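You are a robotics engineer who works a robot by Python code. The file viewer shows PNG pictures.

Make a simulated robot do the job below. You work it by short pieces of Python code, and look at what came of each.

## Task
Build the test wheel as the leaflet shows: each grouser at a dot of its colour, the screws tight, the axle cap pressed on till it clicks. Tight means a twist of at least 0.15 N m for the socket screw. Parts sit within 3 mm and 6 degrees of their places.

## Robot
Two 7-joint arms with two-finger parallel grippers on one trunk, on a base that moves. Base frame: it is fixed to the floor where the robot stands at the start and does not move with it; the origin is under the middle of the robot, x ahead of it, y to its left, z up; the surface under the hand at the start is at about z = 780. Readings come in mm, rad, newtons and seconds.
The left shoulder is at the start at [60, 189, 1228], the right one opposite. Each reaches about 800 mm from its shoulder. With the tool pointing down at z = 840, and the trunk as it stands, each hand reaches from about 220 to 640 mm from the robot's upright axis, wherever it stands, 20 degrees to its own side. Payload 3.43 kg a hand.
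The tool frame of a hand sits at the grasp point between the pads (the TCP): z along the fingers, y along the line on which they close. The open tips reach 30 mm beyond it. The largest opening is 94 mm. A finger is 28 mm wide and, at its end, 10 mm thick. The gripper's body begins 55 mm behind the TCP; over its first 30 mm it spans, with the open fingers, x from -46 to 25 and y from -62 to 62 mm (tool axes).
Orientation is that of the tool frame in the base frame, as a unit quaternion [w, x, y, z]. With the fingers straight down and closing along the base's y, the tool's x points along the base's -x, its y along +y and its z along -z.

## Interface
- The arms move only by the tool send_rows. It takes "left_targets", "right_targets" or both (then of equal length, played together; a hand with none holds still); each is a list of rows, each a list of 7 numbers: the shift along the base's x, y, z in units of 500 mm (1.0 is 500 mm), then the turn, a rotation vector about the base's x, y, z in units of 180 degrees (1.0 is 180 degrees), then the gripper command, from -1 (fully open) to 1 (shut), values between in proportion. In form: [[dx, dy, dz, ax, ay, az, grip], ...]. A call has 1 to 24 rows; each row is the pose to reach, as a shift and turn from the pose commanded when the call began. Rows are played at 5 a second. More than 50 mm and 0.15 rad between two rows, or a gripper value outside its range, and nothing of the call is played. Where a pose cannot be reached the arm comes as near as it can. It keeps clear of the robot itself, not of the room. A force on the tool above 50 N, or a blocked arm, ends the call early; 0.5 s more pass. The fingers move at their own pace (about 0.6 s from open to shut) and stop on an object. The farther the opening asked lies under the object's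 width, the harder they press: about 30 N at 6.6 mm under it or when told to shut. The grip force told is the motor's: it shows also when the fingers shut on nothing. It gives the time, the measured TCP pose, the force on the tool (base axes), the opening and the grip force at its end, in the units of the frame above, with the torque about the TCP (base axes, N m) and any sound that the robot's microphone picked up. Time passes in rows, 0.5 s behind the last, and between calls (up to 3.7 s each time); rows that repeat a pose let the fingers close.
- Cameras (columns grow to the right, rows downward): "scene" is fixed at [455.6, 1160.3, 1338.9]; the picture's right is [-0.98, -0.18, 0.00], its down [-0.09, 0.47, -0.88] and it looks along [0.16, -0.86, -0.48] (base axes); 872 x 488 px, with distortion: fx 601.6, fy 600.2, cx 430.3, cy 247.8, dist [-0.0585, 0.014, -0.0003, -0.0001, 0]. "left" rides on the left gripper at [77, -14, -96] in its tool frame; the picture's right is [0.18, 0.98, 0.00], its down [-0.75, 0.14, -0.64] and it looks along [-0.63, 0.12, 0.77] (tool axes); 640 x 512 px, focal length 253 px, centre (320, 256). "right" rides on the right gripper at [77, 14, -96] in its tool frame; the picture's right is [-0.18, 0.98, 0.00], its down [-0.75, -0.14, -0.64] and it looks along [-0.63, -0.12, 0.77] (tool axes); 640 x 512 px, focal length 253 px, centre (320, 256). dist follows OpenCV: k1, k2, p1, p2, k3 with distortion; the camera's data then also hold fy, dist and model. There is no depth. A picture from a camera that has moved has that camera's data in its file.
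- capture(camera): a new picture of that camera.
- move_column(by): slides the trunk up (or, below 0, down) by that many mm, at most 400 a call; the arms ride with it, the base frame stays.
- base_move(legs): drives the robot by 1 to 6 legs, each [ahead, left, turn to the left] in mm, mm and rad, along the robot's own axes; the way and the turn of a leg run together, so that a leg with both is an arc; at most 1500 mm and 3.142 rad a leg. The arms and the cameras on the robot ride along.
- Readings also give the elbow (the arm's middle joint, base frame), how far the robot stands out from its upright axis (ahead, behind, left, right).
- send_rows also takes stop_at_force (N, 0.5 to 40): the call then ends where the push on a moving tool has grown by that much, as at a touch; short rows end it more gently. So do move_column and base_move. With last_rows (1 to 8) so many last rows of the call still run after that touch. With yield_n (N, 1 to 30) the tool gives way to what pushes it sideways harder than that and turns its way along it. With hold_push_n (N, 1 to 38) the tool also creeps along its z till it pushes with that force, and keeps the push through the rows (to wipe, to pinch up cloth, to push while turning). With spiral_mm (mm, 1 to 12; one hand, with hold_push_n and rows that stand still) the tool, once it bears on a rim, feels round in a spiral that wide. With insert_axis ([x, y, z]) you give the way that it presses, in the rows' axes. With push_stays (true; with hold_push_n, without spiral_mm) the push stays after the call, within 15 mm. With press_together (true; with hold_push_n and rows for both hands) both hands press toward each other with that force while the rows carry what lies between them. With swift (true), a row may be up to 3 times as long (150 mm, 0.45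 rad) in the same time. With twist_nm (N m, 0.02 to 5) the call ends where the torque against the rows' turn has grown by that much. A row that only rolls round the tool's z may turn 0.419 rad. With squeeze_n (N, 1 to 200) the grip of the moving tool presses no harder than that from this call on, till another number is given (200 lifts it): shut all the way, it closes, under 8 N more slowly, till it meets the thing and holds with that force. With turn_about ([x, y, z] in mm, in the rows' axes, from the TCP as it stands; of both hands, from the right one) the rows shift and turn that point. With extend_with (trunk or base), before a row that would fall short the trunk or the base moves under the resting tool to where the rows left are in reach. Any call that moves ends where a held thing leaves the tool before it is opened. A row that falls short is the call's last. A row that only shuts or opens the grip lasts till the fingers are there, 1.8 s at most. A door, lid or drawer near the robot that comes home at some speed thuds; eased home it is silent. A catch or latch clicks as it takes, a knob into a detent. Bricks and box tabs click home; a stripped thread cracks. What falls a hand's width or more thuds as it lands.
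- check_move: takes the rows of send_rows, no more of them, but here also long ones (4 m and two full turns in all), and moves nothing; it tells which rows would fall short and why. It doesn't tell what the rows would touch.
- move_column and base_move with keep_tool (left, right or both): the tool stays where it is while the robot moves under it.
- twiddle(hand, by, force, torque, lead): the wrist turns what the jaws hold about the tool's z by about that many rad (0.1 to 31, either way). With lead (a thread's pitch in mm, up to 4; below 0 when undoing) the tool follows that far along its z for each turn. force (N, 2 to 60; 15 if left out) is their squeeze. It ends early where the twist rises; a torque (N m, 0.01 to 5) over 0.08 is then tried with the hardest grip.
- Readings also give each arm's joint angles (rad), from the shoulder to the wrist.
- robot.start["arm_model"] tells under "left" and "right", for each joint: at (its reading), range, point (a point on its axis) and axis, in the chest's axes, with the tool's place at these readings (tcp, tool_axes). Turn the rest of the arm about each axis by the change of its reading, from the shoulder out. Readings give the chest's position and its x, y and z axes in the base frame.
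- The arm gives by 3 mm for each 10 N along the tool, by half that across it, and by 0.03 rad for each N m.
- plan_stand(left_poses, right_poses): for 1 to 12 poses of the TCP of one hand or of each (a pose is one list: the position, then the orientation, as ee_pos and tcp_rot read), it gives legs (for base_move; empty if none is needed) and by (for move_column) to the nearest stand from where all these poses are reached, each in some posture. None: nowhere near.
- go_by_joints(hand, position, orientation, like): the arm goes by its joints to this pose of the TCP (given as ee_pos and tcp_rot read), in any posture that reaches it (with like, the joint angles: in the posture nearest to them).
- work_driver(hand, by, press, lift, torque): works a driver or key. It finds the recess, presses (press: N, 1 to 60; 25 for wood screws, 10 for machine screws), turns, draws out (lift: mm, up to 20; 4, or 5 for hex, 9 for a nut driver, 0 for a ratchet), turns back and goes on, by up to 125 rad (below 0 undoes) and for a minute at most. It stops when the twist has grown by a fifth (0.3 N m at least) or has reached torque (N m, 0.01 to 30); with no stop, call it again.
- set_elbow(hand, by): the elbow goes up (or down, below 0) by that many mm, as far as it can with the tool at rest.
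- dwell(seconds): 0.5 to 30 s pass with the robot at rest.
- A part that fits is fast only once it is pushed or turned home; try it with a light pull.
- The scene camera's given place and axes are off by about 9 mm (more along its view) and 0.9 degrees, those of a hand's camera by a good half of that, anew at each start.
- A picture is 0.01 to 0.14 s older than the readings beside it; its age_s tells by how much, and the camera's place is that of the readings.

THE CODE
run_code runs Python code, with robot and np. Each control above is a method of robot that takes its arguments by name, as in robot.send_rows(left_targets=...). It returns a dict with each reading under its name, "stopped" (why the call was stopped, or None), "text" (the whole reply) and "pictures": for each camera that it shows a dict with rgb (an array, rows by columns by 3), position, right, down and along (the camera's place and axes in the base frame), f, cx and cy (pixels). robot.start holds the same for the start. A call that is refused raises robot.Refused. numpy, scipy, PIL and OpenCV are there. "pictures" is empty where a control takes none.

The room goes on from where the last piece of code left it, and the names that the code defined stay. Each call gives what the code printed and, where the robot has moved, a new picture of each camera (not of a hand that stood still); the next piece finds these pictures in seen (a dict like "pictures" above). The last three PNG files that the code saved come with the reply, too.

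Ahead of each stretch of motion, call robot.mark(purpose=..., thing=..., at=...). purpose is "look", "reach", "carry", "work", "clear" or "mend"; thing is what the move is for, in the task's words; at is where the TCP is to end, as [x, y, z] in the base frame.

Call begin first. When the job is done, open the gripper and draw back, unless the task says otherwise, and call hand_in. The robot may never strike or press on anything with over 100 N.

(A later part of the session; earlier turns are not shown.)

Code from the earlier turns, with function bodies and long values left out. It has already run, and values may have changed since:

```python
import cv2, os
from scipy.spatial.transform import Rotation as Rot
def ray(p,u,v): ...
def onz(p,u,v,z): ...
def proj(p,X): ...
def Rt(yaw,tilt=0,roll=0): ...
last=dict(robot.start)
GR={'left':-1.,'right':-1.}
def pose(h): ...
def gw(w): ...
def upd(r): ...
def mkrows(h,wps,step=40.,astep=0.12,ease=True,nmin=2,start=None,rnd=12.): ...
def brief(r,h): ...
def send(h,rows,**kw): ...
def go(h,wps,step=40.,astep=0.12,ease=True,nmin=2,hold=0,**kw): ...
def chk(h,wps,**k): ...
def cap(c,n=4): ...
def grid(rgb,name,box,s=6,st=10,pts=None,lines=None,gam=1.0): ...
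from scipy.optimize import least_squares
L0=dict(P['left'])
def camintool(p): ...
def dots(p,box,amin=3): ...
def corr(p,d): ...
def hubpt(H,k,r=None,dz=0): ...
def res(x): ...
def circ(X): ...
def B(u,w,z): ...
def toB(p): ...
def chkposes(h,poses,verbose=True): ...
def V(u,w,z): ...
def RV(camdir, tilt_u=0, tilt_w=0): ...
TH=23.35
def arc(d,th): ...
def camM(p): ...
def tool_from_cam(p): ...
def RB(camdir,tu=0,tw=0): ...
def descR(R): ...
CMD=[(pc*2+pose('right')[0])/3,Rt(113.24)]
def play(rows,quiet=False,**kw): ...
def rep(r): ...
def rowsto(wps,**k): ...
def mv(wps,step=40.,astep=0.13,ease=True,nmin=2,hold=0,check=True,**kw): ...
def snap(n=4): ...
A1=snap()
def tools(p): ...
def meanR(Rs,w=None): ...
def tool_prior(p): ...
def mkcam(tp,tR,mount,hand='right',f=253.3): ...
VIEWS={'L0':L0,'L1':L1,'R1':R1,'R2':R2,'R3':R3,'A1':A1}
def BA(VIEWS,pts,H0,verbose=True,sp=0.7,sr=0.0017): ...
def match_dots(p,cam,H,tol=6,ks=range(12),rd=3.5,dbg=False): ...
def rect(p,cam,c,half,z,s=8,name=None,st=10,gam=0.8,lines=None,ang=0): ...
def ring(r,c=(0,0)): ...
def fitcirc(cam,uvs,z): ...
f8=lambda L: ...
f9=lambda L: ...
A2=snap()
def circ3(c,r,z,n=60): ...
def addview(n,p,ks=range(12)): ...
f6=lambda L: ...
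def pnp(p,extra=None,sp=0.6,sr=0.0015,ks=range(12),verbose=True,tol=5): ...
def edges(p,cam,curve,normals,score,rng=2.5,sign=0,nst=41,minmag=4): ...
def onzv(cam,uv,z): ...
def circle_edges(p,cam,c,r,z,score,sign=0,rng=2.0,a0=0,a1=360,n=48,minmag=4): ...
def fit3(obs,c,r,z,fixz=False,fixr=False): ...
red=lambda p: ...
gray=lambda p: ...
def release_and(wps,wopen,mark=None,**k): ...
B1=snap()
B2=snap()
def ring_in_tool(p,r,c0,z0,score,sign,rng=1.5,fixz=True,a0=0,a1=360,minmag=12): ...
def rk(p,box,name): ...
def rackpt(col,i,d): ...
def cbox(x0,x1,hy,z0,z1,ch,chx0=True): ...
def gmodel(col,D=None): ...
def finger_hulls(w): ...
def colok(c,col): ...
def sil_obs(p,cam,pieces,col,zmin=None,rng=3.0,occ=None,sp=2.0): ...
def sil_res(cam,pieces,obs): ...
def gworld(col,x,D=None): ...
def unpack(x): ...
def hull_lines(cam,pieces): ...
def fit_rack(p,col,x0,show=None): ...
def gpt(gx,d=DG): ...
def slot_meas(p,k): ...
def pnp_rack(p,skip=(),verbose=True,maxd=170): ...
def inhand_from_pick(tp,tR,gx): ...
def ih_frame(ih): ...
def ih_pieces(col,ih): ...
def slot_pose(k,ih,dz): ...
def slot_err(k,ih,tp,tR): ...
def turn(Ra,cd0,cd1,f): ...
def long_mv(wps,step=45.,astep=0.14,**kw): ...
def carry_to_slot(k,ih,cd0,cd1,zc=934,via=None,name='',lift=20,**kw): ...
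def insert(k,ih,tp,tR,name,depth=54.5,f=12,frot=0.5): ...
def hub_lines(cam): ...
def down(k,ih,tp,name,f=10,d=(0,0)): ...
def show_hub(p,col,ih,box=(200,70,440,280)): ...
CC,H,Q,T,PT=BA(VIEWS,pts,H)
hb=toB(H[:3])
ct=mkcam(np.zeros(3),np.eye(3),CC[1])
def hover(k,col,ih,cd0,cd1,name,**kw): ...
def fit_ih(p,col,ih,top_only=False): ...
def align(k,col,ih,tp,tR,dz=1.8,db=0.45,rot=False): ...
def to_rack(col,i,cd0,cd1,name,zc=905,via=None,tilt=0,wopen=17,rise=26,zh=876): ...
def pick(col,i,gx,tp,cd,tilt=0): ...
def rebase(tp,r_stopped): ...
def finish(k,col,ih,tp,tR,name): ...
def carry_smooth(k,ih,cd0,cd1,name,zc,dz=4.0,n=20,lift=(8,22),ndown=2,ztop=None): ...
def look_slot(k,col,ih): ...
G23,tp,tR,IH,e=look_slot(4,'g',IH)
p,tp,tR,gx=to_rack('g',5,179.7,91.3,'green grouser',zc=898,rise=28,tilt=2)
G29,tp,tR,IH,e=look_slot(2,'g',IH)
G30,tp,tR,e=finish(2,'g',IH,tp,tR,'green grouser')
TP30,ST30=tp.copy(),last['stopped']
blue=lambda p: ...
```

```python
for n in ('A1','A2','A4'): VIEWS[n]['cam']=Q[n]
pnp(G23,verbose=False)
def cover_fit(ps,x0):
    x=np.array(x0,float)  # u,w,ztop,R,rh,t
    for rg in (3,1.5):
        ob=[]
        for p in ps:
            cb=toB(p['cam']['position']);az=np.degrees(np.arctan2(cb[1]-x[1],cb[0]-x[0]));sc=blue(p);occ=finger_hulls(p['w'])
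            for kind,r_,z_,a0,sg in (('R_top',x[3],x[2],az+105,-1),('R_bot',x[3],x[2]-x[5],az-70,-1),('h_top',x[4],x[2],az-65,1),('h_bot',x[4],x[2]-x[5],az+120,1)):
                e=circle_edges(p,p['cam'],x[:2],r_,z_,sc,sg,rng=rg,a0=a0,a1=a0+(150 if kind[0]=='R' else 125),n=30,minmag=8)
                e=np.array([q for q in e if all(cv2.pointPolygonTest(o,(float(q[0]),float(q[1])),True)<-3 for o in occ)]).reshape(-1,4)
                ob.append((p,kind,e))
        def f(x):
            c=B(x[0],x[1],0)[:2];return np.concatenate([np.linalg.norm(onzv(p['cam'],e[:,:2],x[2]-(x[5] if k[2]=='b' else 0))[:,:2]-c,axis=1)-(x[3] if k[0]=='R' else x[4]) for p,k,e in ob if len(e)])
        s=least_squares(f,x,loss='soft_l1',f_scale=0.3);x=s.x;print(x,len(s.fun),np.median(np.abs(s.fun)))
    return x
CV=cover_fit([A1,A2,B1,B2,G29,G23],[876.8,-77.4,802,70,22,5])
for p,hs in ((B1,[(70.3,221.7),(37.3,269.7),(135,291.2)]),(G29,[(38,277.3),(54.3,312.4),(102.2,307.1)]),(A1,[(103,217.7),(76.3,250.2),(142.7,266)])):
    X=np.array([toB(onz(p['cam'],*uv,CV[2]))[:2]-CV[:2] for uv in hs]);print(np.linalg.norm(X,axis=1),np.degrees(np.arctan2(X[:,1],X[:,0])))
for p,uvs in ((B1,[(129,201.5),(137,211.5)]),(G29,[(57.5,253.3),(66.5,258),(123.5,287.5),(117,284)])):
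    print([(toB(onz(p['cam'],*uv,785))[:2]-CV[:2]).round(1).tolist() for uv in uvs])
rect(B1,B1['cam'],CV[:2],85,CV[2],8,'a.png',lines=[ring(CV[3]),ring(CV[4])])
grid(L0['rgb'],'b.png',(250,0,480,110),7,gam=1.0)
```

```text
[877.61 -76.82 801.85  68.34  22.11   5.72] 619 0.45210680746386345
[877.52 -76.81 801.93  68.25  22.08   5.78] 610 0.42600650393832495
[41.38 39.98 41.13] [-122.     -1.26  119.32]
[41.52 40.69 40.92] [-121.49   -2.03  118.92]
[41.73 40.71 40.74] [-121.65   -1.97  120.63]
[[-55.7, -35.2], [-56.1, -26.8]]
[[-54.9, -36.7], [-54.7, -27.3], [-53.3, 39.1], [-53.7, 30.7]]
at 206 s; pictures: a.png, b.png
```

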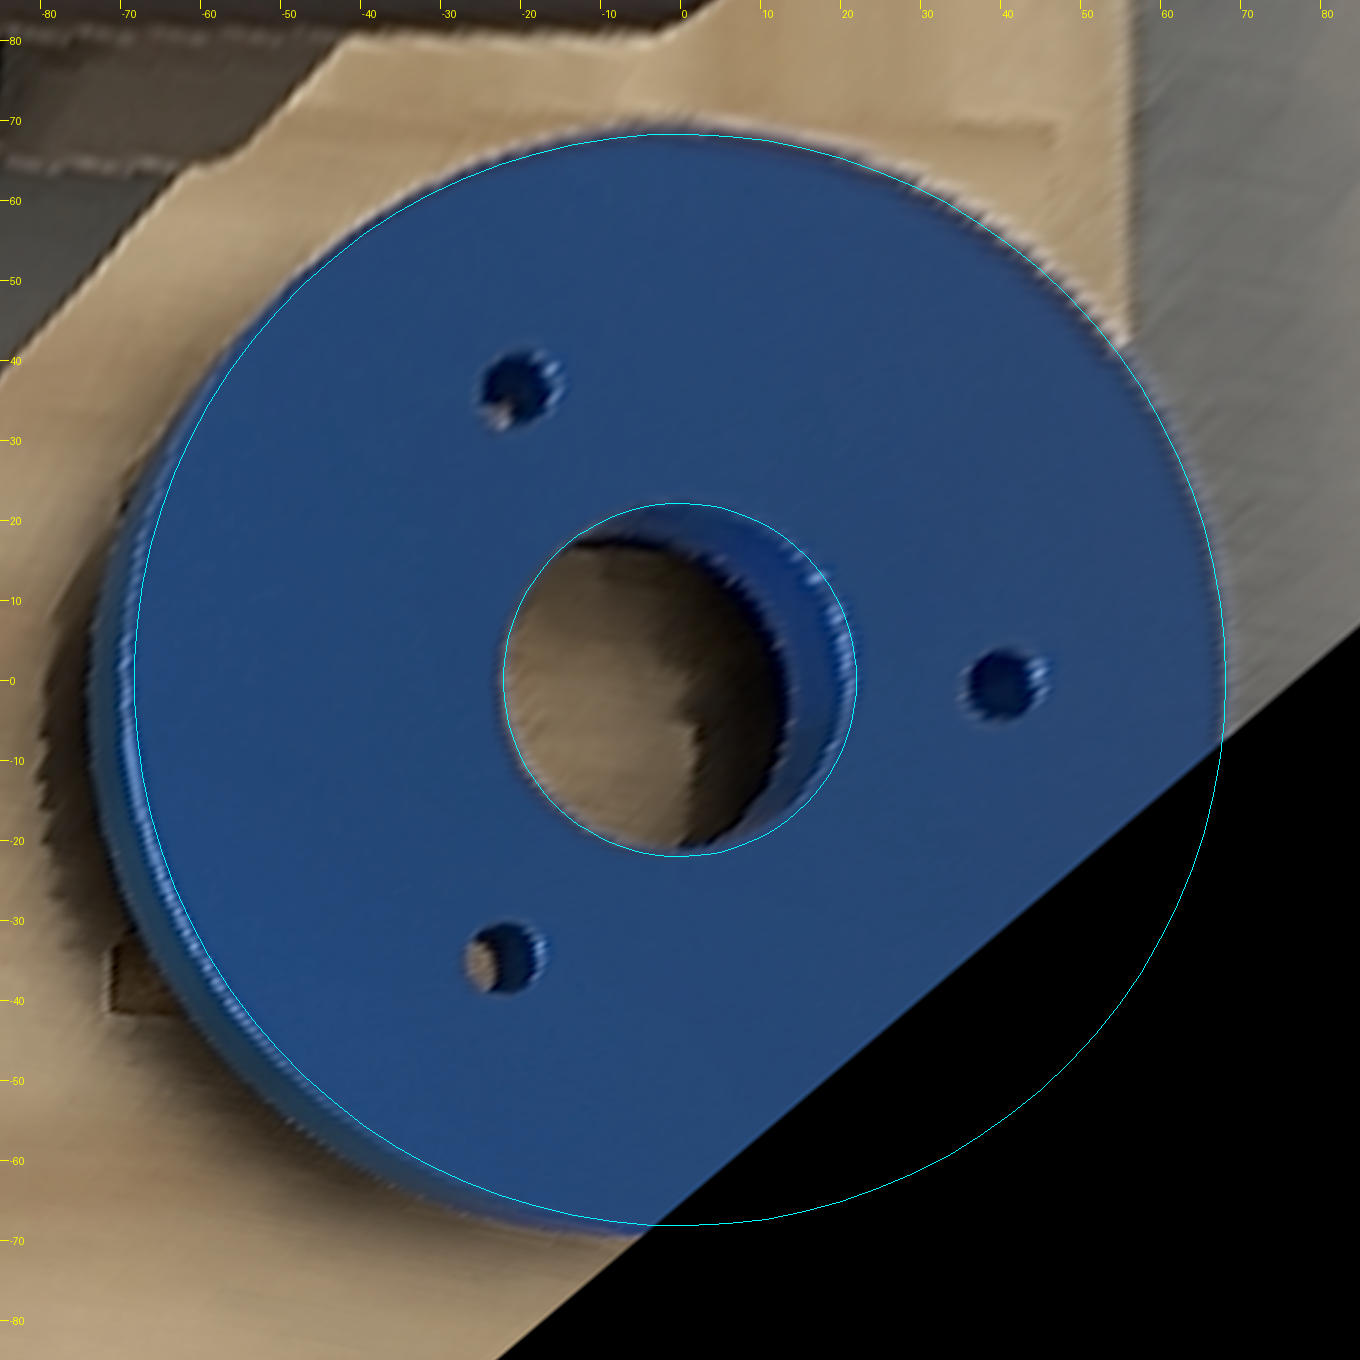

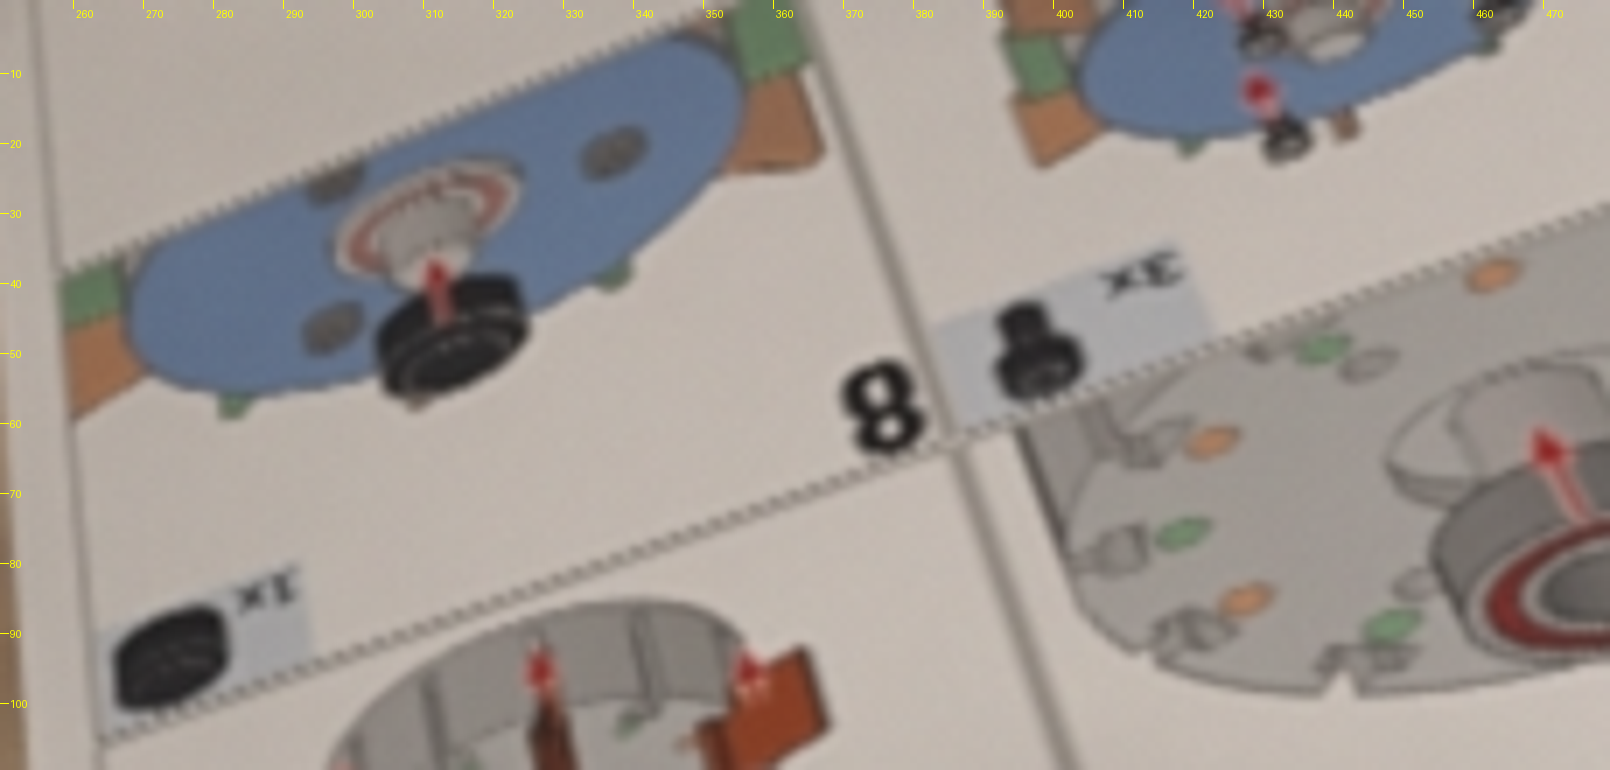

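```python
AM=robot.start['arm_model']['right'];q0=np.array(AM['at']);AXS=np.array(AM['axis'],float);AXS/=np.linalg.norm(AXS,axis=1)[:,None];PTS=np.array(AM['point'],float);LIM=np.array(AM['range'])
def fk(q,dz=0,full=False):
    R=np.eye(3);t=np.zeros(3);J=[]
    for i in range(7):
        J.append(R@PTS[i]+t);Ri=Rot.from_rotvec(AXS[i]*(q[i]-q0[i])).as_matrix();t=t+R@(PTS[i]-Ri@PTS[i]);R=R@Ri
    C=np.array(last['chest axes']).T;c=np.array(last['chest position'])+[0,0,dz]
    p=c+C@(R@np.array(AM['tcp'])+t);Rr=C@R@np.array(AM['tool_axes']).T
    return (p,Rr,[c+C@j for j in J]) if full else (p,Rr)
qn=np.array(last['right_joint angles']);print(toB(fk(qn)[0]),descR(fk(qn)[1]))
def ik(p,R,qs,dz=0):
    def f(q):
        a,b=fk(q,dz);return np.r_[a-p,200*Rot.from_matrix(b@R.T).as_rotvec(),0.5*(q-qs),1.0*(q[2]-0.55)]
    s=least_squares(f,np.clip(qs,LIM[:,0]+.01,LIM[:,1]-.01),bounds=(LIM[:,0],LIM[:,1]));return s.x,np.linalg.norm(s.fun[:6])
def RL(lam,phi,top):
    "tips lean toward bench azimuth lam by phi; camera above (top) or below"
    return Rot.from_euler('z',TH+lam,degrees=True).as_matrix()@Rot.from_euler('y',-phi,degrees=True).as_matrix()@Rt(180 if top else 0)
def grip_pose(c,ztop,lam,phi,top,s,pen=4.5,rm=45.3):
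    "c cover centre (bench); the fingers' lower corner dips pen below the top"
    R=RL(lam,phi,top);L=B(np.cos(np.radians(lam)),np.sin(np.radians(lam)),0);n=s*np.cross([0,0,1.],L)
    f=np.radians(phi);off=pen*(1/np.tan(f)-np.tan(f))/2
    corner=B(c[0],c[1],ztop-pen)+rm*n-off*L
    return corner-R@np.array([-14 if top else 14,0,30.]),R
def trace(poses,qs,dz=0,n=6):
    out=[];p0,R0_=fk(qs,dz)
    for p,R in poses:
        rv=Rot.from_matrix(R@R0_.T).as_rotvec();worst=0
        for i in range(1,n+1):
            qs,e=ik(p0+(p-p0)*i/n,Rot.from_rotvec(rv*i/n).as_matrix()@R0_,qs,dz);worst=max(worst,e)
        p0,R0_=p,R;out.append((qs,worst))
    return out
for phi in (35,):
  for top in (1,0):
    for lam in (-30,-10,10,60):
      for s in (1,-1):
        pk=grip_pose(CV[:2],CV[2],lam,phi,top,s);txt=''
        for dy in (0,120,-120):
            if (dy==120 and lam>10) or (dy==-120 and lam<60): continue
            pl_=grip_pose(hb[:2],hb[2]+13.5,lam+dy,phi,top,s)
            up=lambda P_,z:(np.r_[P_[0][:2],z],P_[1])
            seq=[(B(680,-80,920),RB(300 if top else 200)),up(pk,870),pk,up(pk,900),up(pl_,930),pl_]
            o=trace(seq,qn);J=fk(o[-1][0],full=True)[2]
            print(phi,'top' if top else 'low',lam,s,dy,'err',[round(e) for q,e in o],'pick',o[2][0],'place',o[-1][0],'wrist',toB(J[5]).round(0),'|',chkposes('right',seq)[:60])
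```

```text
[519.84   0.18 861.93] [239.68  -0.35   0.07]
35 top -30 1 0 err [0, 14, 24, 21, 0, 0] pick [ 0.94  1.96 -0.22  0.34 -0.73  0.84 -1.57] place [ 0.19  0.87  0.55  1.58 -1.06  0.67 -0.21] wrist [ 390.   28. 1059.] | right hand would fall short: row 2, 3, 4 (row 2: joint 6 at 
35 top -30 1 120 err [0, 14, 24, 21, 59, 63] pick [ 0.94  1.96 -0.22  0.34 -0.73  0.84 -1.57] place [ 0.2  -0.02  1.66  1.6  -2.86  0.65 -0.39] wrist [ 356. -165. 1069.] | right hand would fall short: row 2, 3, 4, 5, 6 (row 2: joint
35 top -30 -1 0 err [0, 0, 0, 0, 0, 0] pick [ 1.01  1.37  0.54  0.51 -0.97  0.66 -1.28] place [ 0.08  0.83  0.55  1.92 -1.35  0.56  0.27] wrist [ 345.  -51. 1059.] | every row is in reach
35 top -30 -1 120 err [0, 0, 0, 0, 79, 83] pick [ 1.01  1.37  0.54  0.51 -0.97  0.66 -1.28] place [ 0.6  -0.04  1.66  1.3  -2.86  0.16 -0.81] wrist [ 462. -120. 1089.] | right hand would fall short: row 5 (row 5: joint 6 at its en
35 top -10 1 0 err [0, 0, 0, 0, 0, 0] pick [ 0.95  1.73  0.27  0.1  -0.68  0.7  -1.89] place [ 0.12  0.84  0.55  1.75 -1.51  0.61 -0.  ] wrist [ 361.   -8. 1059.] | every row is in reach
35 top -10 1 120 err [0, 0, 0, 0, 0, 11] pick [ 0.95  1.73  0.27  0.1  -0.68  0.7  -1.89] place [ 0.93  0.05  1.66  1.4  -1.4  -0.59 -3.  ] wrist [ 487. -199. 1063.] | right hand would fall short: row 5 (row 5: joint 3, 6 at its
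35 top -10 -1 0 err [0, 0, 0, 0, 0, 0] pick [ 1.09  1.27  0.54  0.73 -1.35  0.37 -1.25] place [ 0.09  0.85  0.55  2.07 -1.95  0.66  0.56] wrist [ 345.  -97. 1059.] | every row is in reach
35 top -10 -1 120 err [0, 0, 0, 0, 6, 0] pick [ 1.09  1.27  0.54  0.73 -1.35  0.37 -1.25] place [ 1.02  0.43  1.22  1.41 -1.49 -0.6  -3.  ] wrist [ 561. -176. 1059.] | right hand would fall short: row 5 (row 5: joint 6 at its en
35 top 10 1 0 err [0, 0, 0, 0, 0, 0] pick [ 1.01  1.37  0.53  0.52 -0.98  0.27 -1.85] place [ 0.08  0.83  0.55  1.92 -2.03  0.67  0.25] wrist [ 345.  -51. 1059.] | every row is in reach
35 top 10 1 120 err [0, 0, 0, 0, 0, 0] pick [ 1.01  1.37  0.53  0.52 -0.98  0.27 -1.85] place [ 1.02  0.16  1.58  1.32 -1.83 -0.63 -3.  ] wrist [ 522. -199. 1059.] | every row is in reach
35 top 10 -1 0 err [0, 0, 0, 0, 0, 0] pick [ 1.18  1.25  0.57  0.73 -1.73  0.12 -1.24] place [ 0.2   0.9   0.55  2.2  -2.4   0.91  0.61] wrist [ 361. -140. 1059.] | every row is in reach
35 top 10 -1 120 err [0, 0, 0, 0, 0, 0] pick [ 1.18  1.25  0.57  0.73 -1.73  0.12 -1.24] place [ 0.98  0.72  0.78  1.56 -1.79 -0.62 -3.  ] wrist [ 591. -141. 1059.] | every row is in reach
35 top 60 1 0 err [0, 0, 0, 0, 10, 0] pick [ 1.23  1.28  0.54  0.72 -1.84 -0.4  -1.89] place [ 0.3   1.1   0.29  2.4   0.13 -1.25 -3.  ] wrist [ 374. -160. 1059.] | right hand would fall short: row 5, 6 (row 5: joint 3, 5 at 
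35 top 60 1 -120 err [0, 0, 0, 0, 0, 0] pick [ 1.23  1.28  0.54  0.72 -1.84 -0.4  -1.89] place [ 0.33  0.92  0.55  1.38 -0.62  0.83 -0.3 ] wrist [ 453.   57. 1059.] | every row is in reach
35 top 60 -1 0 err [0, 23, 0, 0, 11, 19] pick [ 1.36  1.8   0.13  0.17 -2.45 -0.73 -1.29] place [ 0.9   0.02  1.66  1.47 -0.5  -0.58 -3.  ] wrist [ 472. -203. 1066.] | right hand would fall short: row 2 (row 2: joint 6 at its en
35 top 60 -1 -120 err [0, 23, 0, 0, 0, 0] pick [ 1.36  1.8   0.13  0.17 -2.45 -0.73 -1.29] place [ 0.15  0.85  0.55  1.66 -0.61  0.67 -0.07] wrist [ 374.   12. 1059.] | right hand would fall short: row 2 (row 2: joint 6 at its en
35 low -30 1 0 err [0, 14, 24, 21, 0, 0] pick [ 0.94  1.96 -0.22  0.34 -0.73  0.84  1.57] place [ 0.19  0.87  0.55  1.58 -1.06  0.67  2.93] wrist [ 390.   28. 1059.] | right hand would fall short: row 2, 3, 4 (row 2: joint 6 at 
35 low -30 1 120 err [0, 14, 24, 21, 59, 63] pick [ 0.94  1.96 -0.22  0.34 -0.73  0.84  1.57] place [ 0.2  -0.02  1.66  1.6  -2.86  0.65  2.75] wrist [ 356. -165. 1069.] | right hand would fall short: row 2, 3, 4, 5, 6 (row 2: joint
35 low -30 -1 0 err [0, 0, 0, 0, 0, 0] pick [ 1.01  1.37  0.54  0.51 -0.97  0.66  1.86] place [ 0.08  0.37  1.31  1.36 -1.01  0.66  3.  ] wrist [ 345.  -51. 1059.] | every row is in reach
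35 low -30 -1 120 err [0, 0, 0, 0, 79, 83] pick [ 1.01  1.37  0.54  0.51 -0.97  0.66  1.86] place [ 0.6  -0.04  1.66  1.3  -2.86  0.16  2.33] wrist [ 462. -120. 1089.] | right hand would fall short: row 5, 6 (row 5: joint 3, 5 at 
35 low -10 1 0 err [0, 0, 0, 0, 0, 0] pick [ 0.95  1.73  0.26  0.1  -0.68  0.7   1.25] place [ 0.12  0.67  0.85  1.53 -1.4   0.62  3.  ] wrist [ 361.   -8. 1059.] | every row is in reach
35 low -10 1 120 err [0, 0, 0, 0, 0, 0] pick [ 0.95  1.73  0.26  0.1  -0.68  0.7   1.25] place [ 0.93  0.89  0.55  2.18 -0.8  -0.87 -0.63] wrist [ 476. -207. 1059.] | every row is in reach
35 low -10 -1 0 err [0, 0, 0, 0, 0, 0] pick [ 1.09  1.27  0.54  0.73 -1.35  0.37  1.89] place [ 0.09  0.11  1.63  1.32 -1.38  0.62  3.  ] wrist [ 345.  -97. 1059.] | every row is in reach
35 low -10 -1 120 err [0, 0, 0, 0, 6, 0] pick [ 1.09  1.27  0.54  0.73 -1.35  0.37  1.89] place [ 1.02  0.83  0.55  1.89 -1.19 -0.65 -0.22] wrist [ 561. -176. 1059.] | every row is in reach
35 low 10 1 0 err [0, 0, 0, 0, 0, 0] pick [ 1.01  1.37  0.53  0.52 -0.98  0.27  1.29] place [ 0.08  0.39  1.28  1.39 -1.71  0.6   3.  ] wrist [ 345.  -51. 1059.] | every row is in reach
35 low 10 1 120 err [0, 0, 0, 0, 0, 0] pick [ 1.01  1.37  0.53  0.52 -0.98  0.27  1.29] place [ 1.02  0.85  0.55  2.05 -1.28 -0.63 -0.53] wrist [ 522. -199. 1059.] | every row is in reach
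35 low 10 -1 0 err [0, 0, 0, 0, 2, 13] pick [ 1.18  1.24  0.61  0.69 -1.62  0.12  1.8 ] place [ 0.2   0.04  1.66  1.42 -1.81  0.59  3.  ] wrist [ 363. -125. 1064.] | right hand would fall short: row 6 (row 6: joint 3, 7 at its
35 low 10 -1 120 err [0, 0, 0, 0, 0, 0] pick [ 1.18  1.24  0.61  0.69 -1.62  0.12  1.8 ] place [ 0.98  0.84  0.55  1.72 -1.71 -0.61  0.04] wrist [ 591. -141. 1059.] | every row is in reach
35 low 60 1 0 err [0, 0, 0, 0, 31, 34] pick [ 1.23  1.28  0.54  0.72  1.29  0.4  -1.89] place [ 0.56  0.03  1.66  1.52  2.86  0.66 -2.95] wrist [ 416. -173. 1062.] | right hand would fall short: row 5, 6 (row 5: joint 3, 7 at 
35 low 60 1 -120 err [0, 0, 0, 0, 0, 0] pick [ 1.23  1.28  0.54  0.72  1.29  0.4  -1.89] place [ 0.33  0.92  0.55  1.38  2.52 -0.83 -0.3 ] wrist [ 453.   57. 1059.] | every row is in reach
35 low 60 -1 0 err [0, 0, 0, 0, 11, 19] pick [ 1.36  1.8   0.12  0.17  0.69  0.73 -1.29] place [ 0.9   0.02  1.66  1.48  2.64  0.58 -3.  ] wrist [ 472. -203. 1066.] | right hand would fall short: row 5, 6 (row 5: joint 3, 7 at 
35 low 60 -1 -120 err [0, 0, 0, 0, 0, 0] pick [ 1.36  1.8   0.12  0.17  0.69  0.73 -1.29] place [ 0.15  0.85  0.55  1.66  2.53 -0.67 -0.07] wrist [ 374.   11. 1059.] | every row is in reach
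at 206 s; pictures: scene
```

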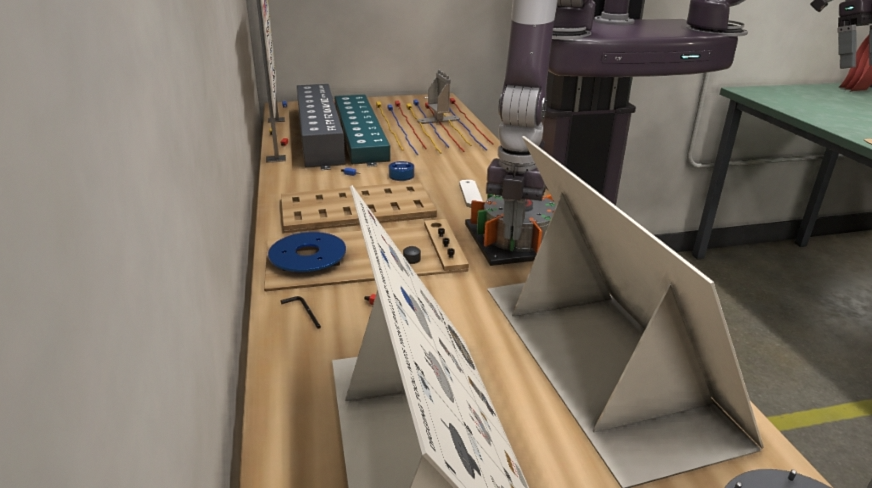

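```python
def onx(cam,uv,x):
    o,d=ray(cam,*uv);return o+d*(x-o[0])/d[0]
print('finger outline',[onx(ct,uv,13.9).round(1).tolist() for uv in [(401.7,181.2),(414,178.7),(421,181),(428,190),(436,202),(440,203.7),(450.5,204),(467,226),(503,268)]])
LAM,PHI,PEN=-20,35,4.6
rebase(TP30,ST30)
pk,Rk=grip_pose(CV[:2],CV[2],LAM,PHI,1,-1,pen=PEN);ph=pk+[0,0,18];print(toB(ph),descR(Rk))
robot.mark(purpose="reach",thing="cover",at=pk.tolist())
p0=CMD[0].copy();R0_=CMD[1].copy();rv=Rot.from_matrix(Rk@R0_.T).as_rotvec();print(np.degrees(np.linalg.norm(rv)),rv)
rows=[[0,0,0,0,0,0,gw(17)]]+[[0,0,z/500,0,0,0,gw(17)] for z in (12,34)];ps=p0+[0,0,34];n=17
wa=np.minimum(1,np.minimum(np.arange(n)*.25+.3,np.arange(n)[::-1]*.3+.5));fa=np.cumsum(wa)/wa.sum()
for i in range(n):
    s=(i+1)/n;f=s*s*(3-2*s);q=ps+(ph-ps)*f;q[2]=ps[2]+(ph[2]+14-ps[2])*f**2.5+14*np.sin(np.pi*s)
    q=q+B(0,-25,0)*np.sin(np.pi*s)*(1-s)
    rows.append([*((q-p0)/500).tolist(),*(rv*fa[i]/np.pi).tolist(),gw(17+(62-17)*min(1,s*1.3))])
for dz in (4,0): rows.append([*((ph+[0,0,dz]-p0)/500).tolist(),*(rv/np.pi).tolist(),gw(62)])
A_=np.array(rows);print(len(rows),np.linalg.norm(np.diff(A_[:,:3],axis=0),axis=1).max()*500,np.linalg.norm(np.diff(A_[:,3:6],axis=0),axis=1).max()*np.pi)
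def body_pts(p,R,w):
    V=[(x,y,z) for x in(-14,14) for y in(-w/2-10,w/2+10) for z in(30,)]+[(x,y,z) for x in(-46,25) for y in(-62,62) for z in(-55,-120)]+[(x,y,z) for x in(55,102) for y in(-10,38) for z in(-70,-125)]+[(x,y,-205) for x in(-45,45) for y in(-45,45)]
    return toB((p+np.array(V)@R.T).T).T
for r_ in rows[2::2]:
    X=body_pts(p0+np.array(r_[:3])*500,Rot.from_rotvec(np.array(r_[3:6])*np.pi).as_matrix()@R0_,47*(1-r_[6]));m=X[:,0]<600
    print(toB(p0+np.array(r_[:3])*500).round(0),'max w near leaflet',X[m,1].max().round(0) if m.any() else None,'min z',X[:,2].min().round(0),'max u',X[:,0].max().round(0))
print(robot.check_move(right_targets=rows)['text'])
ROWS=rows
```

```text
finger outline [[13.9, 47.5, 30.1], [13.9, 54.1, 30.6], [13.9, 56.6, 26.7], [13.9, 56.7, 16.2], [13.9, 56.4, 4.3], [13.9, 57.5, 2.3], [13.9, 61.4, 0.8], [13.9, 61.0, -16.4], [13.9, 61.7, -40.4]]
[ 855.06 -116.84  847.94] [340.    32.61 -11.31]
104.60263438708273 [-0.5  -0.47  1.69]
22 31.025598597991625 0.12211775092404265
[519.   1. 896.] max w near leaflet 72.0 min z 866.0 max u 596.0
[532. -12. 901.] max w near leaflet 61.0 min z 870.0 max u 607.0
[566. -28. 905.] max w near leaflet 47.0 min z 872.0 max u 634.0
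[615. -47. 907.] max w near leaflet 32.0 min z 872.0 max u 671.0
[672. -66. 905.] max w near leaflet 11.0 min z 868.0 max u 726.0
[731. -83. 899.] max w near leaflet None min z 861.0 max u 780.0
[785. -98. 888.] max w near leaflet None min z 851.0 max u 833.0
[ 827. -109.  876.] max w near leaflet None min z 840.0 max u 874.0
[ 852. -116.  865.] max w near leaflet None min z 832.0 max u 896.0
[ 855. -117.  852.] max w near leaflet None min z 819.0 max u 899.0
every row is in reach
at 206 s; pictures: scene
```

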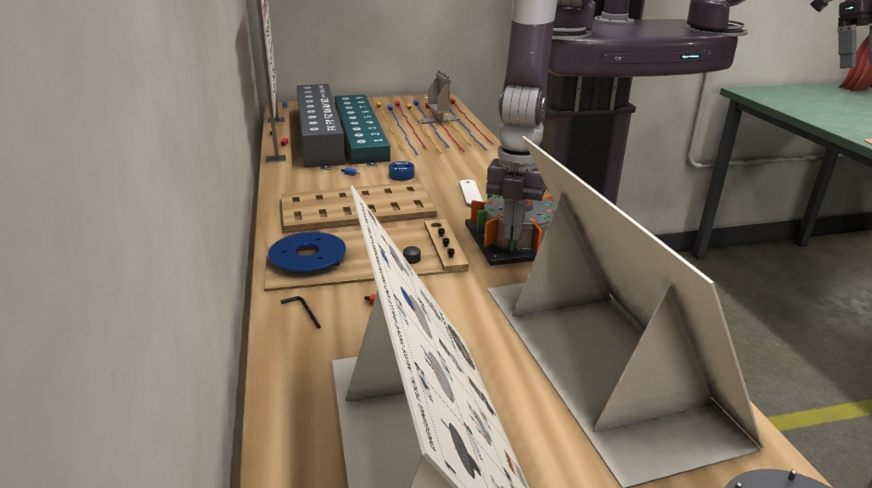

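```python
print(np.round(np.array(ROWS),3))
print(CMD, GR)
print(toB(pk), toB(ph))
```

```text
[[ 0.    0.    0.    0.    0.    0.    0.64]
 [ 0.    0.    0.02  0.    0.    0.    0.64]
 [ 0.    0.    0.07  0.    0.    0.    0.64]
 [ 0.01 -0.01  0.07 -0.   -0.    0.01  0.56]
 [ 0.03 -0.01  0.08 -0.01 -0.01  0.03  0.49]
 [ 0.07 -0.02  0.08 -0.02 -0.02  0.06  0.42]
 [ 0.11 -0.02  0.09 -0.03 -0.03  0.1   0.34]
 [ 0.16 -0.01  0.09 -0.04 -0.04  0.13  0.27]
 [ 0.21 -0.01  0.09 -0.05 -0.05  0.17  0.2 ]
 [ 0.27 -0.01  0.09 -0.06 -0.06  0.2   0.13]
 [ 0.33 -0.    0.09 -0.07 -0.07  0.24  0.05]
 [ 0.4   0.01  0.08 -0.08 -0.08  0.28 -0.02]
 [ 0.46  0.01  0.07 -0.09 -0.09  0.31 -0.09]
 [ 0.51  0.02  0.06 -0.1  -0.1   0.35 -0.17]
 [ 0.57  0.03  0.05 -0.11 -0.11  0.38 -0.24]
 [ 0.61  0.04  0.04 -0.12 -0.12  0.42 -0.31]
 [ 0.65  0.04  0.03 -0.14 -0.13  0.46 -0.32]
 [ 0.68  0.05  0.02 -0.15 -0.14  0.49 -0.32]
 [ 0.7   0.05  0.01 -0.15 -0.15  0.52 -0.32]
 [ 0.71  0.05  0.   -0.16 -0.15  0.54 -0.32]
 [ 0.71  0.05 -0.02 -0.16 -0.15  0.54 -0.32]
 [ 0.71  0.05 -0.03 -0.16 -0.15  0.54 -0.32]]
[array([476.32, 206.62, 861.84]), array([[-0.12, -0.99, -0.  ],
       [-0.99,  0.12, -0.  ],
       [ 0.  , -0.  , -1.  ]])] {'left': -1.0, 'right': 1.0}
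[ 855.06 -116.84  829.94] [ 855.06 -116.84  847.94]
at 206 s; pictures: none, as the robot has not moved
```

```python
robot.mark(purpose="reach",thing="blue cover",at=[float(x) for x in pk])
r=play(ROWS)
C1=snap();pnp(C1)
x=cover_fit([C1],[877.5,-76.8,801.9,68.5,21.8,5.3])
from PIL import Image
Image.fromarray(C1['rgb'].astype(np.uint8)).resize((1280,1024),Image.LANCZOS).save('c1.png')
```

```text
t 211.2 cmd [ 855.06 -116.84  847.94] [340.    32.61 -11.31] | read [ 856.44 -117.58  847.6 ] [339.91  32.49 -11.4 ] | cam [ 856.44 -117.58  847.6 ] [339.91  32.49 -11.4 ]
   F [ 0.47  0.34 -1.  ] T [-0.    0.02  0.01] w 61.8 gf 0.1 q [1.047, 1.328, 0.298, 0.942, -1.269, 0.48, -1.131] chest z 1229.1 stopped None
pnp [] [ 855.59 -117.85  847.23] [339.87  32.53 -11.47] shift [0. 0. 0.] res px 0.00
[ 857.26 -133.7   972.64    0.      0.      0.  ] 74 7.025528119840091e-07
[ 857.26 -133.7   972.64    0.      0.      0.  ] 1 2.671884403008184e-05
at 211 s; pictures: scene, right, c1.png
```

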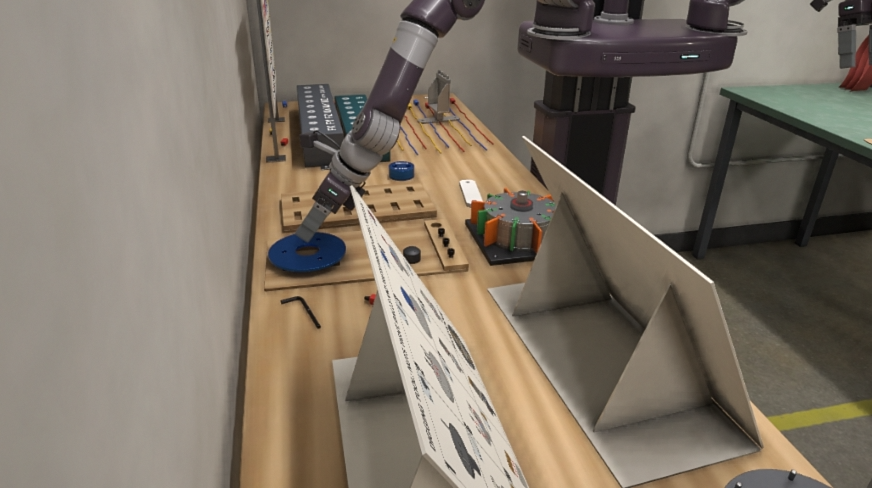

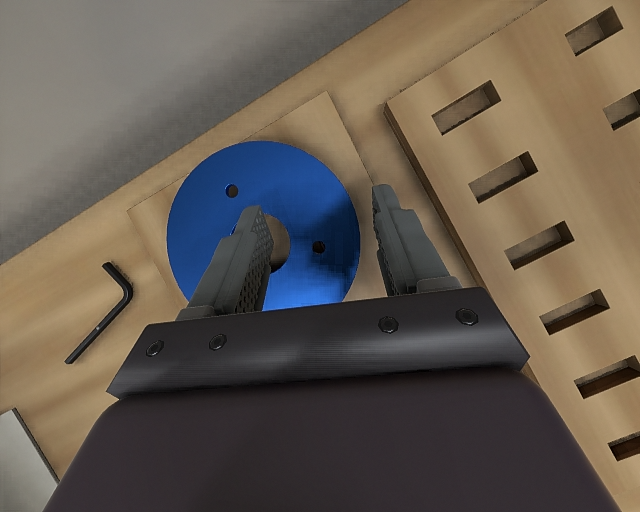

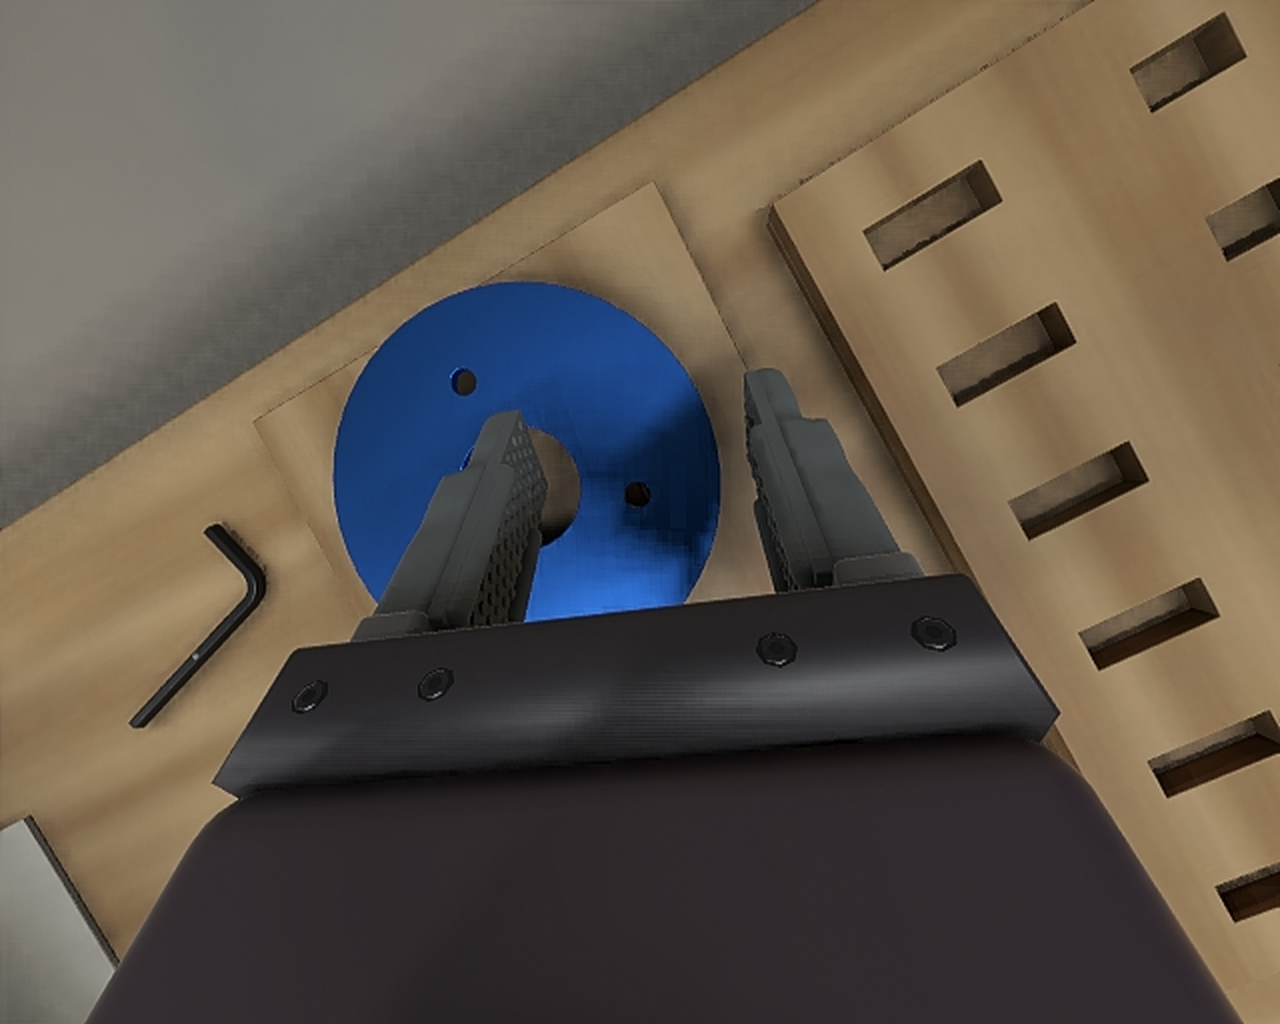

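```python
for nm in ['A1','A2','A3','A4','A5','A6','B1','B2','B3','B4','B5','B6']+['G%d'%i for i in range(1,31)]:
    p=globals()[nm]
    if 'cam' in p:
        uv=proj(p['cam'],B(877.5,-76.8,801.9)[None])[0]
        d=(B(877.5,-76.8,801.9)-p['cam']['position'])
        if d@p['cam']['along']>0 and 20<uv[0]<620 and 20<uv[1]<300: print(nm,uv.round(),toB(p['cam']['position']).round())
print(CV)
sc=blue(C1)
occ=finger_hulls(C1['w'])
def clean(e,occ): return np.array([q for q in e if all(cv2.pointPolygonTest(o,(float(q[0]),float(q[1])),True)<-3 for o in occ)]).reshape(-1,4)
for z in (801,802,803):
    e=clean(circle_edges(C1,C1['cam'],(877.5,-76.8),68.7,z,sc,-1,rng=4,n=120,minmag=8),occ)
    print(z,fit3([(C1['cam'],e)],(877.5,-76.8),68.7,z,fixz=True))
print(toB(C1['cam']['position']))
rect(C1,C1['cam'],(877.5,-76.8),85,801.9,s=6,name='c1r.png',lines=[ring(68.7),ring(21.8)]+[ring(4.5,(41*np.cos(np.radians(a)),41*np.sin(np.radians(a)))) for a in(-1.5,118.7,238.5)])
```

```text
A1 [108. 246.] [ 604. -214. 1035.]
A2 [ 80. 284.] [ 610. -216.  975.]
B1 [ 82. 264.] [ 672. -173.  948.]
B2 [ 54. 287.] [ 672. -174.  925.]
[877.52 -76.81 801.93  68.25  22.08   5.78]
801 (array([877.55, -77.03, 801.  ,  69.39]), 0.042, 80)
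802 (array([877.42, -77.36, 802.  ,  68.99]), 0.041, 80)
803 (array([877.3 , -77.69, 803.  ,  68.58]), 0.042, 80)
[ 857.26 -133.7   972.64]
at 211 s; pictures: c1r.png
```

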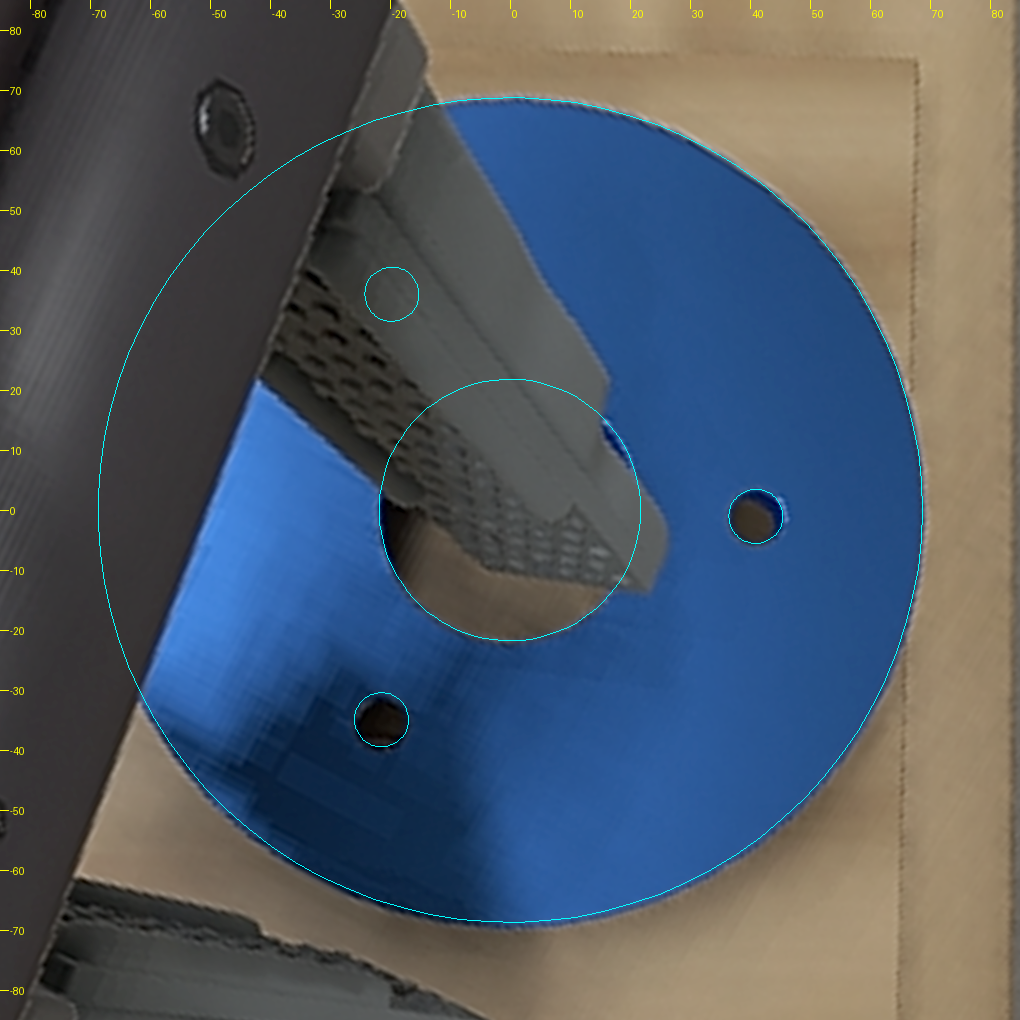

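```python
cvc=(877.42,-77.36);cvz=802.0
pk,Rk=grip_pose(cvc,cvz,LAM,PHI,1,-1,4.3)
tp,tR=C1['T']
err=tp-CMD[0];print(toB(pk),toB(err))
tgt=pk-0.5*err
robot.mark(purpose="reach",thing="blue cover",at=[float(x) for x in pk])
r=mv([(tgt,Rk,gw(58))],step=8,stop_at_force=6)
C2=snap();pnp(C2)
def cover_meas(p,R=69.0,c=cvc,z=cvz,fixz=False):
    sc=blue(p);occ=finger_hulls(p['w'])
    e=clean(circle_edges(p,p['cam'],c,R,z,sc,-1,rng=4,n=120,minmag=8),occ)
    f=fit3([(p['cam'],e)],c,R,z,fixr=not fixz,fixz=fixz);print('cover',f);return f[0]
x=cover_meas(C2)
tp,tR=C2['T'];corner=tp+tR@np.array([-14,0,30.]);print('corner',toB(corner),'pen',x[2]-corner[2])
pk2,_=grip_pose(x[:2],x[2],LAM,PHI,1,-1,4.3);print('to go',toB(pk2-tp),'tool',tR.T@(pk2-tp))
Image.fromarray(C2['rgb']).resize((1280,1024),Image.LANCZOS).save('c2.png')
```

```text
[ 855.06 -117.43  830.3 ] [ 0.53 -1.01 -0.71]
t 213.3 cmd [ 854.8  -116.92  830.66] [340.    32.61 -11.31] | read [ 855.08 -116.44  829.7 ] [340.09  32.35 -11.43] | cam [ 855.08 -116.44  829.7 ] [340.09  32.35 -11.43]
   F [ 0.22 -0.75 -0.3 ] T [0.06 0.02 0.05] w 58.1 gf 0.1 q [1.044, 1.391, 0.283, 0.895, -1.264, 0.482, -1.136] chest z 1229.1 stopped None
pnp [] [ 854.24 -117.21  829.43] [340.03  32.38 -11.5 ] shift [0. 0. 0.] res px 0.00
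cover (array([876.79, -77.41, 801.27,  69.  ]), 0.038, 79)
corner [ 859.51 -119.27  796.81] pen 4.465759402341746
to go [ 0.19 -0.27  0.15] tool [0.31 0.19 0.03]
at 213 s; pictures: scene, right, c2.png
```

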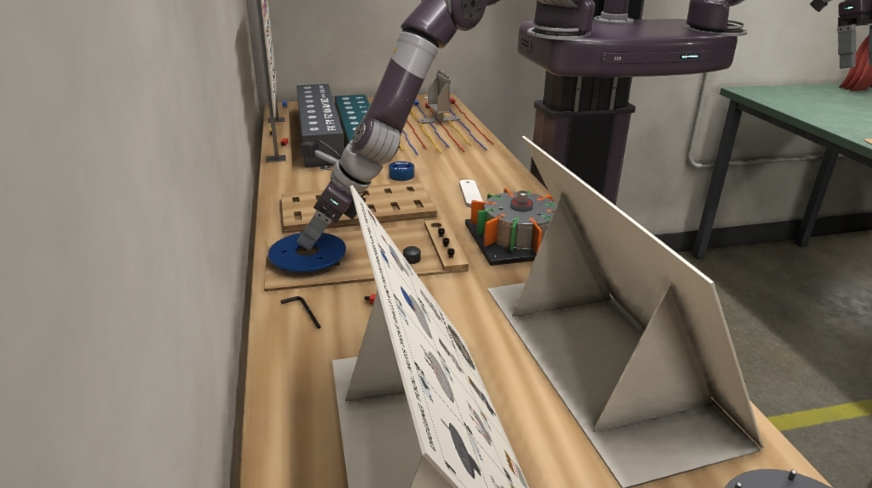

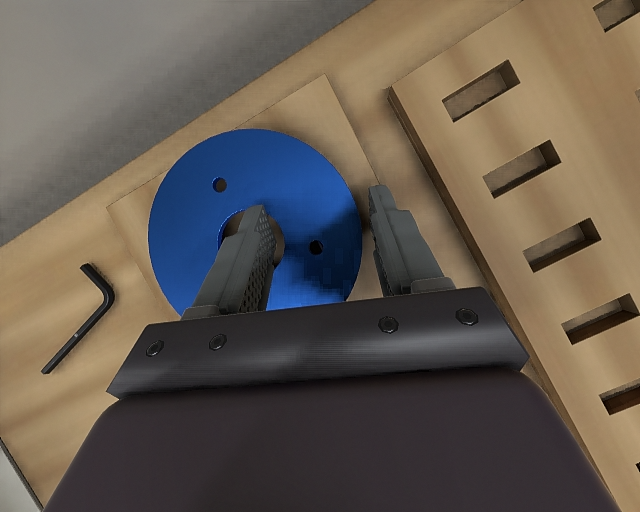

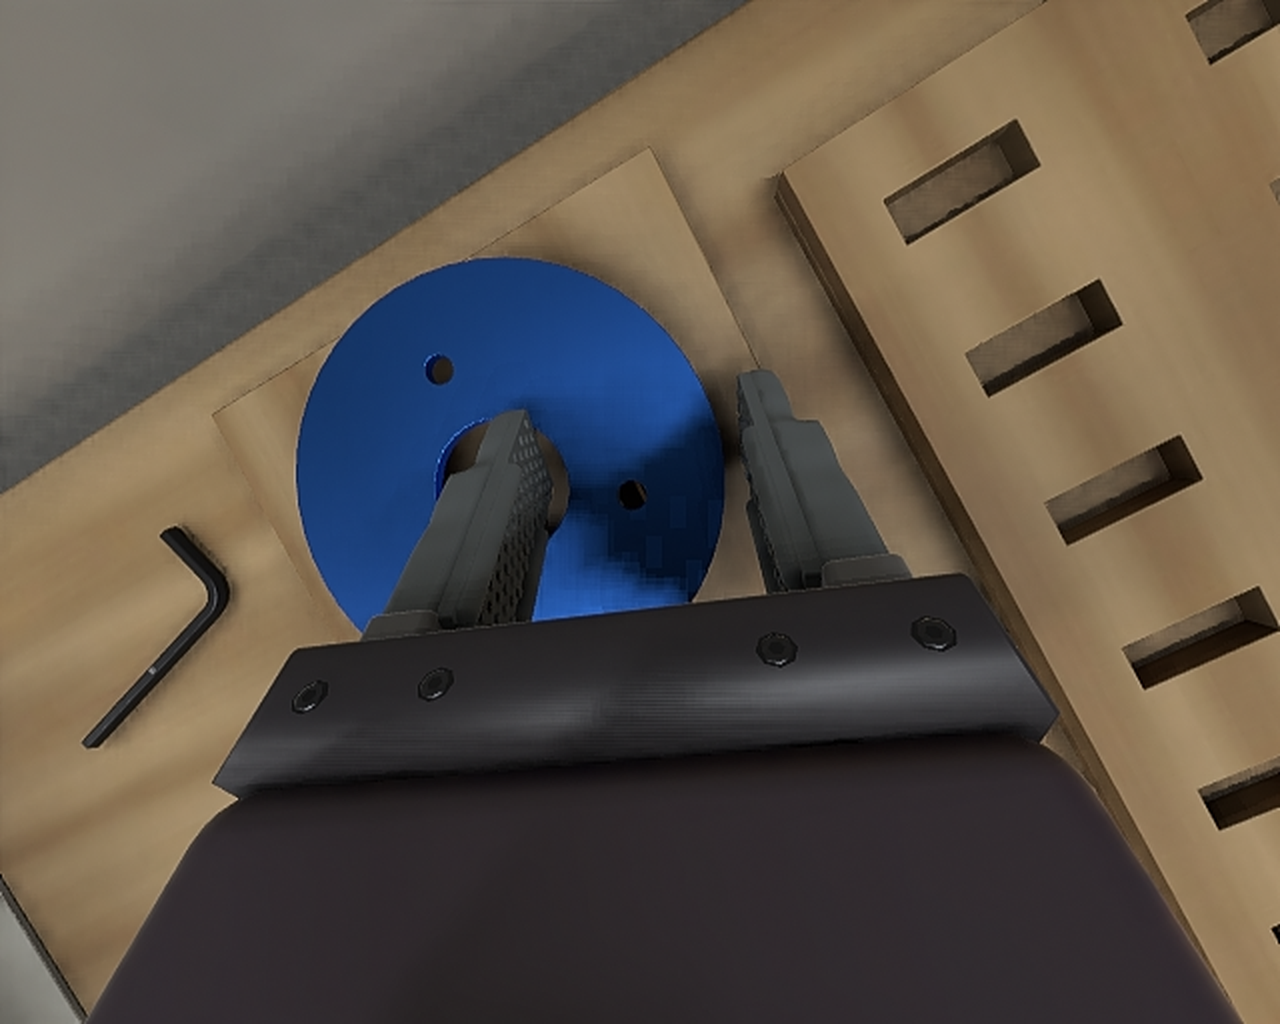

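```python
r=play([[0,0,0,0,0,0,1.0]])
C3=snap();pnp(C3);x=cover_meas(C3)
tp,tR=C3['T'];print('centre in tool',tR.T@(B(*x[:3])-tp))
Image.fromarray(C3['rgb']).resize((1280,1024),Image.LANCZOS).save('c3.png')
```

```text
t 214.3 cmd [ 854.8  -116.92  830.66] [340.    32.61 -11.31] | read [ 855.38 -117.01  830.5 ] [339.52  32.63 -11.16] | cam [ 855.38 -117.01  830.5 ] [339.52  32.63 -11.16]
   F [ 0.9  -0.93  2.8 ] T [ 0.13 -0.08  0.  ] w 46.1 gf 30.1 q [1.047, 1.381, 0.293, 0.895, -1.279, 0.473, -1.115] chest z 1229.1 stopped None
pnp [] [ 855.05 -117.09  830.7 ] [339.49  32.67 -11.13] shift [0. 0. 0.] res px 0.00
cover (array([878.54, -77.01, 801.06,  69.  ]), 0.039, 70)
centre in tool [-10.47 -45.53  29.23]
at 214 s; pictures: scene, right, c3.png
```

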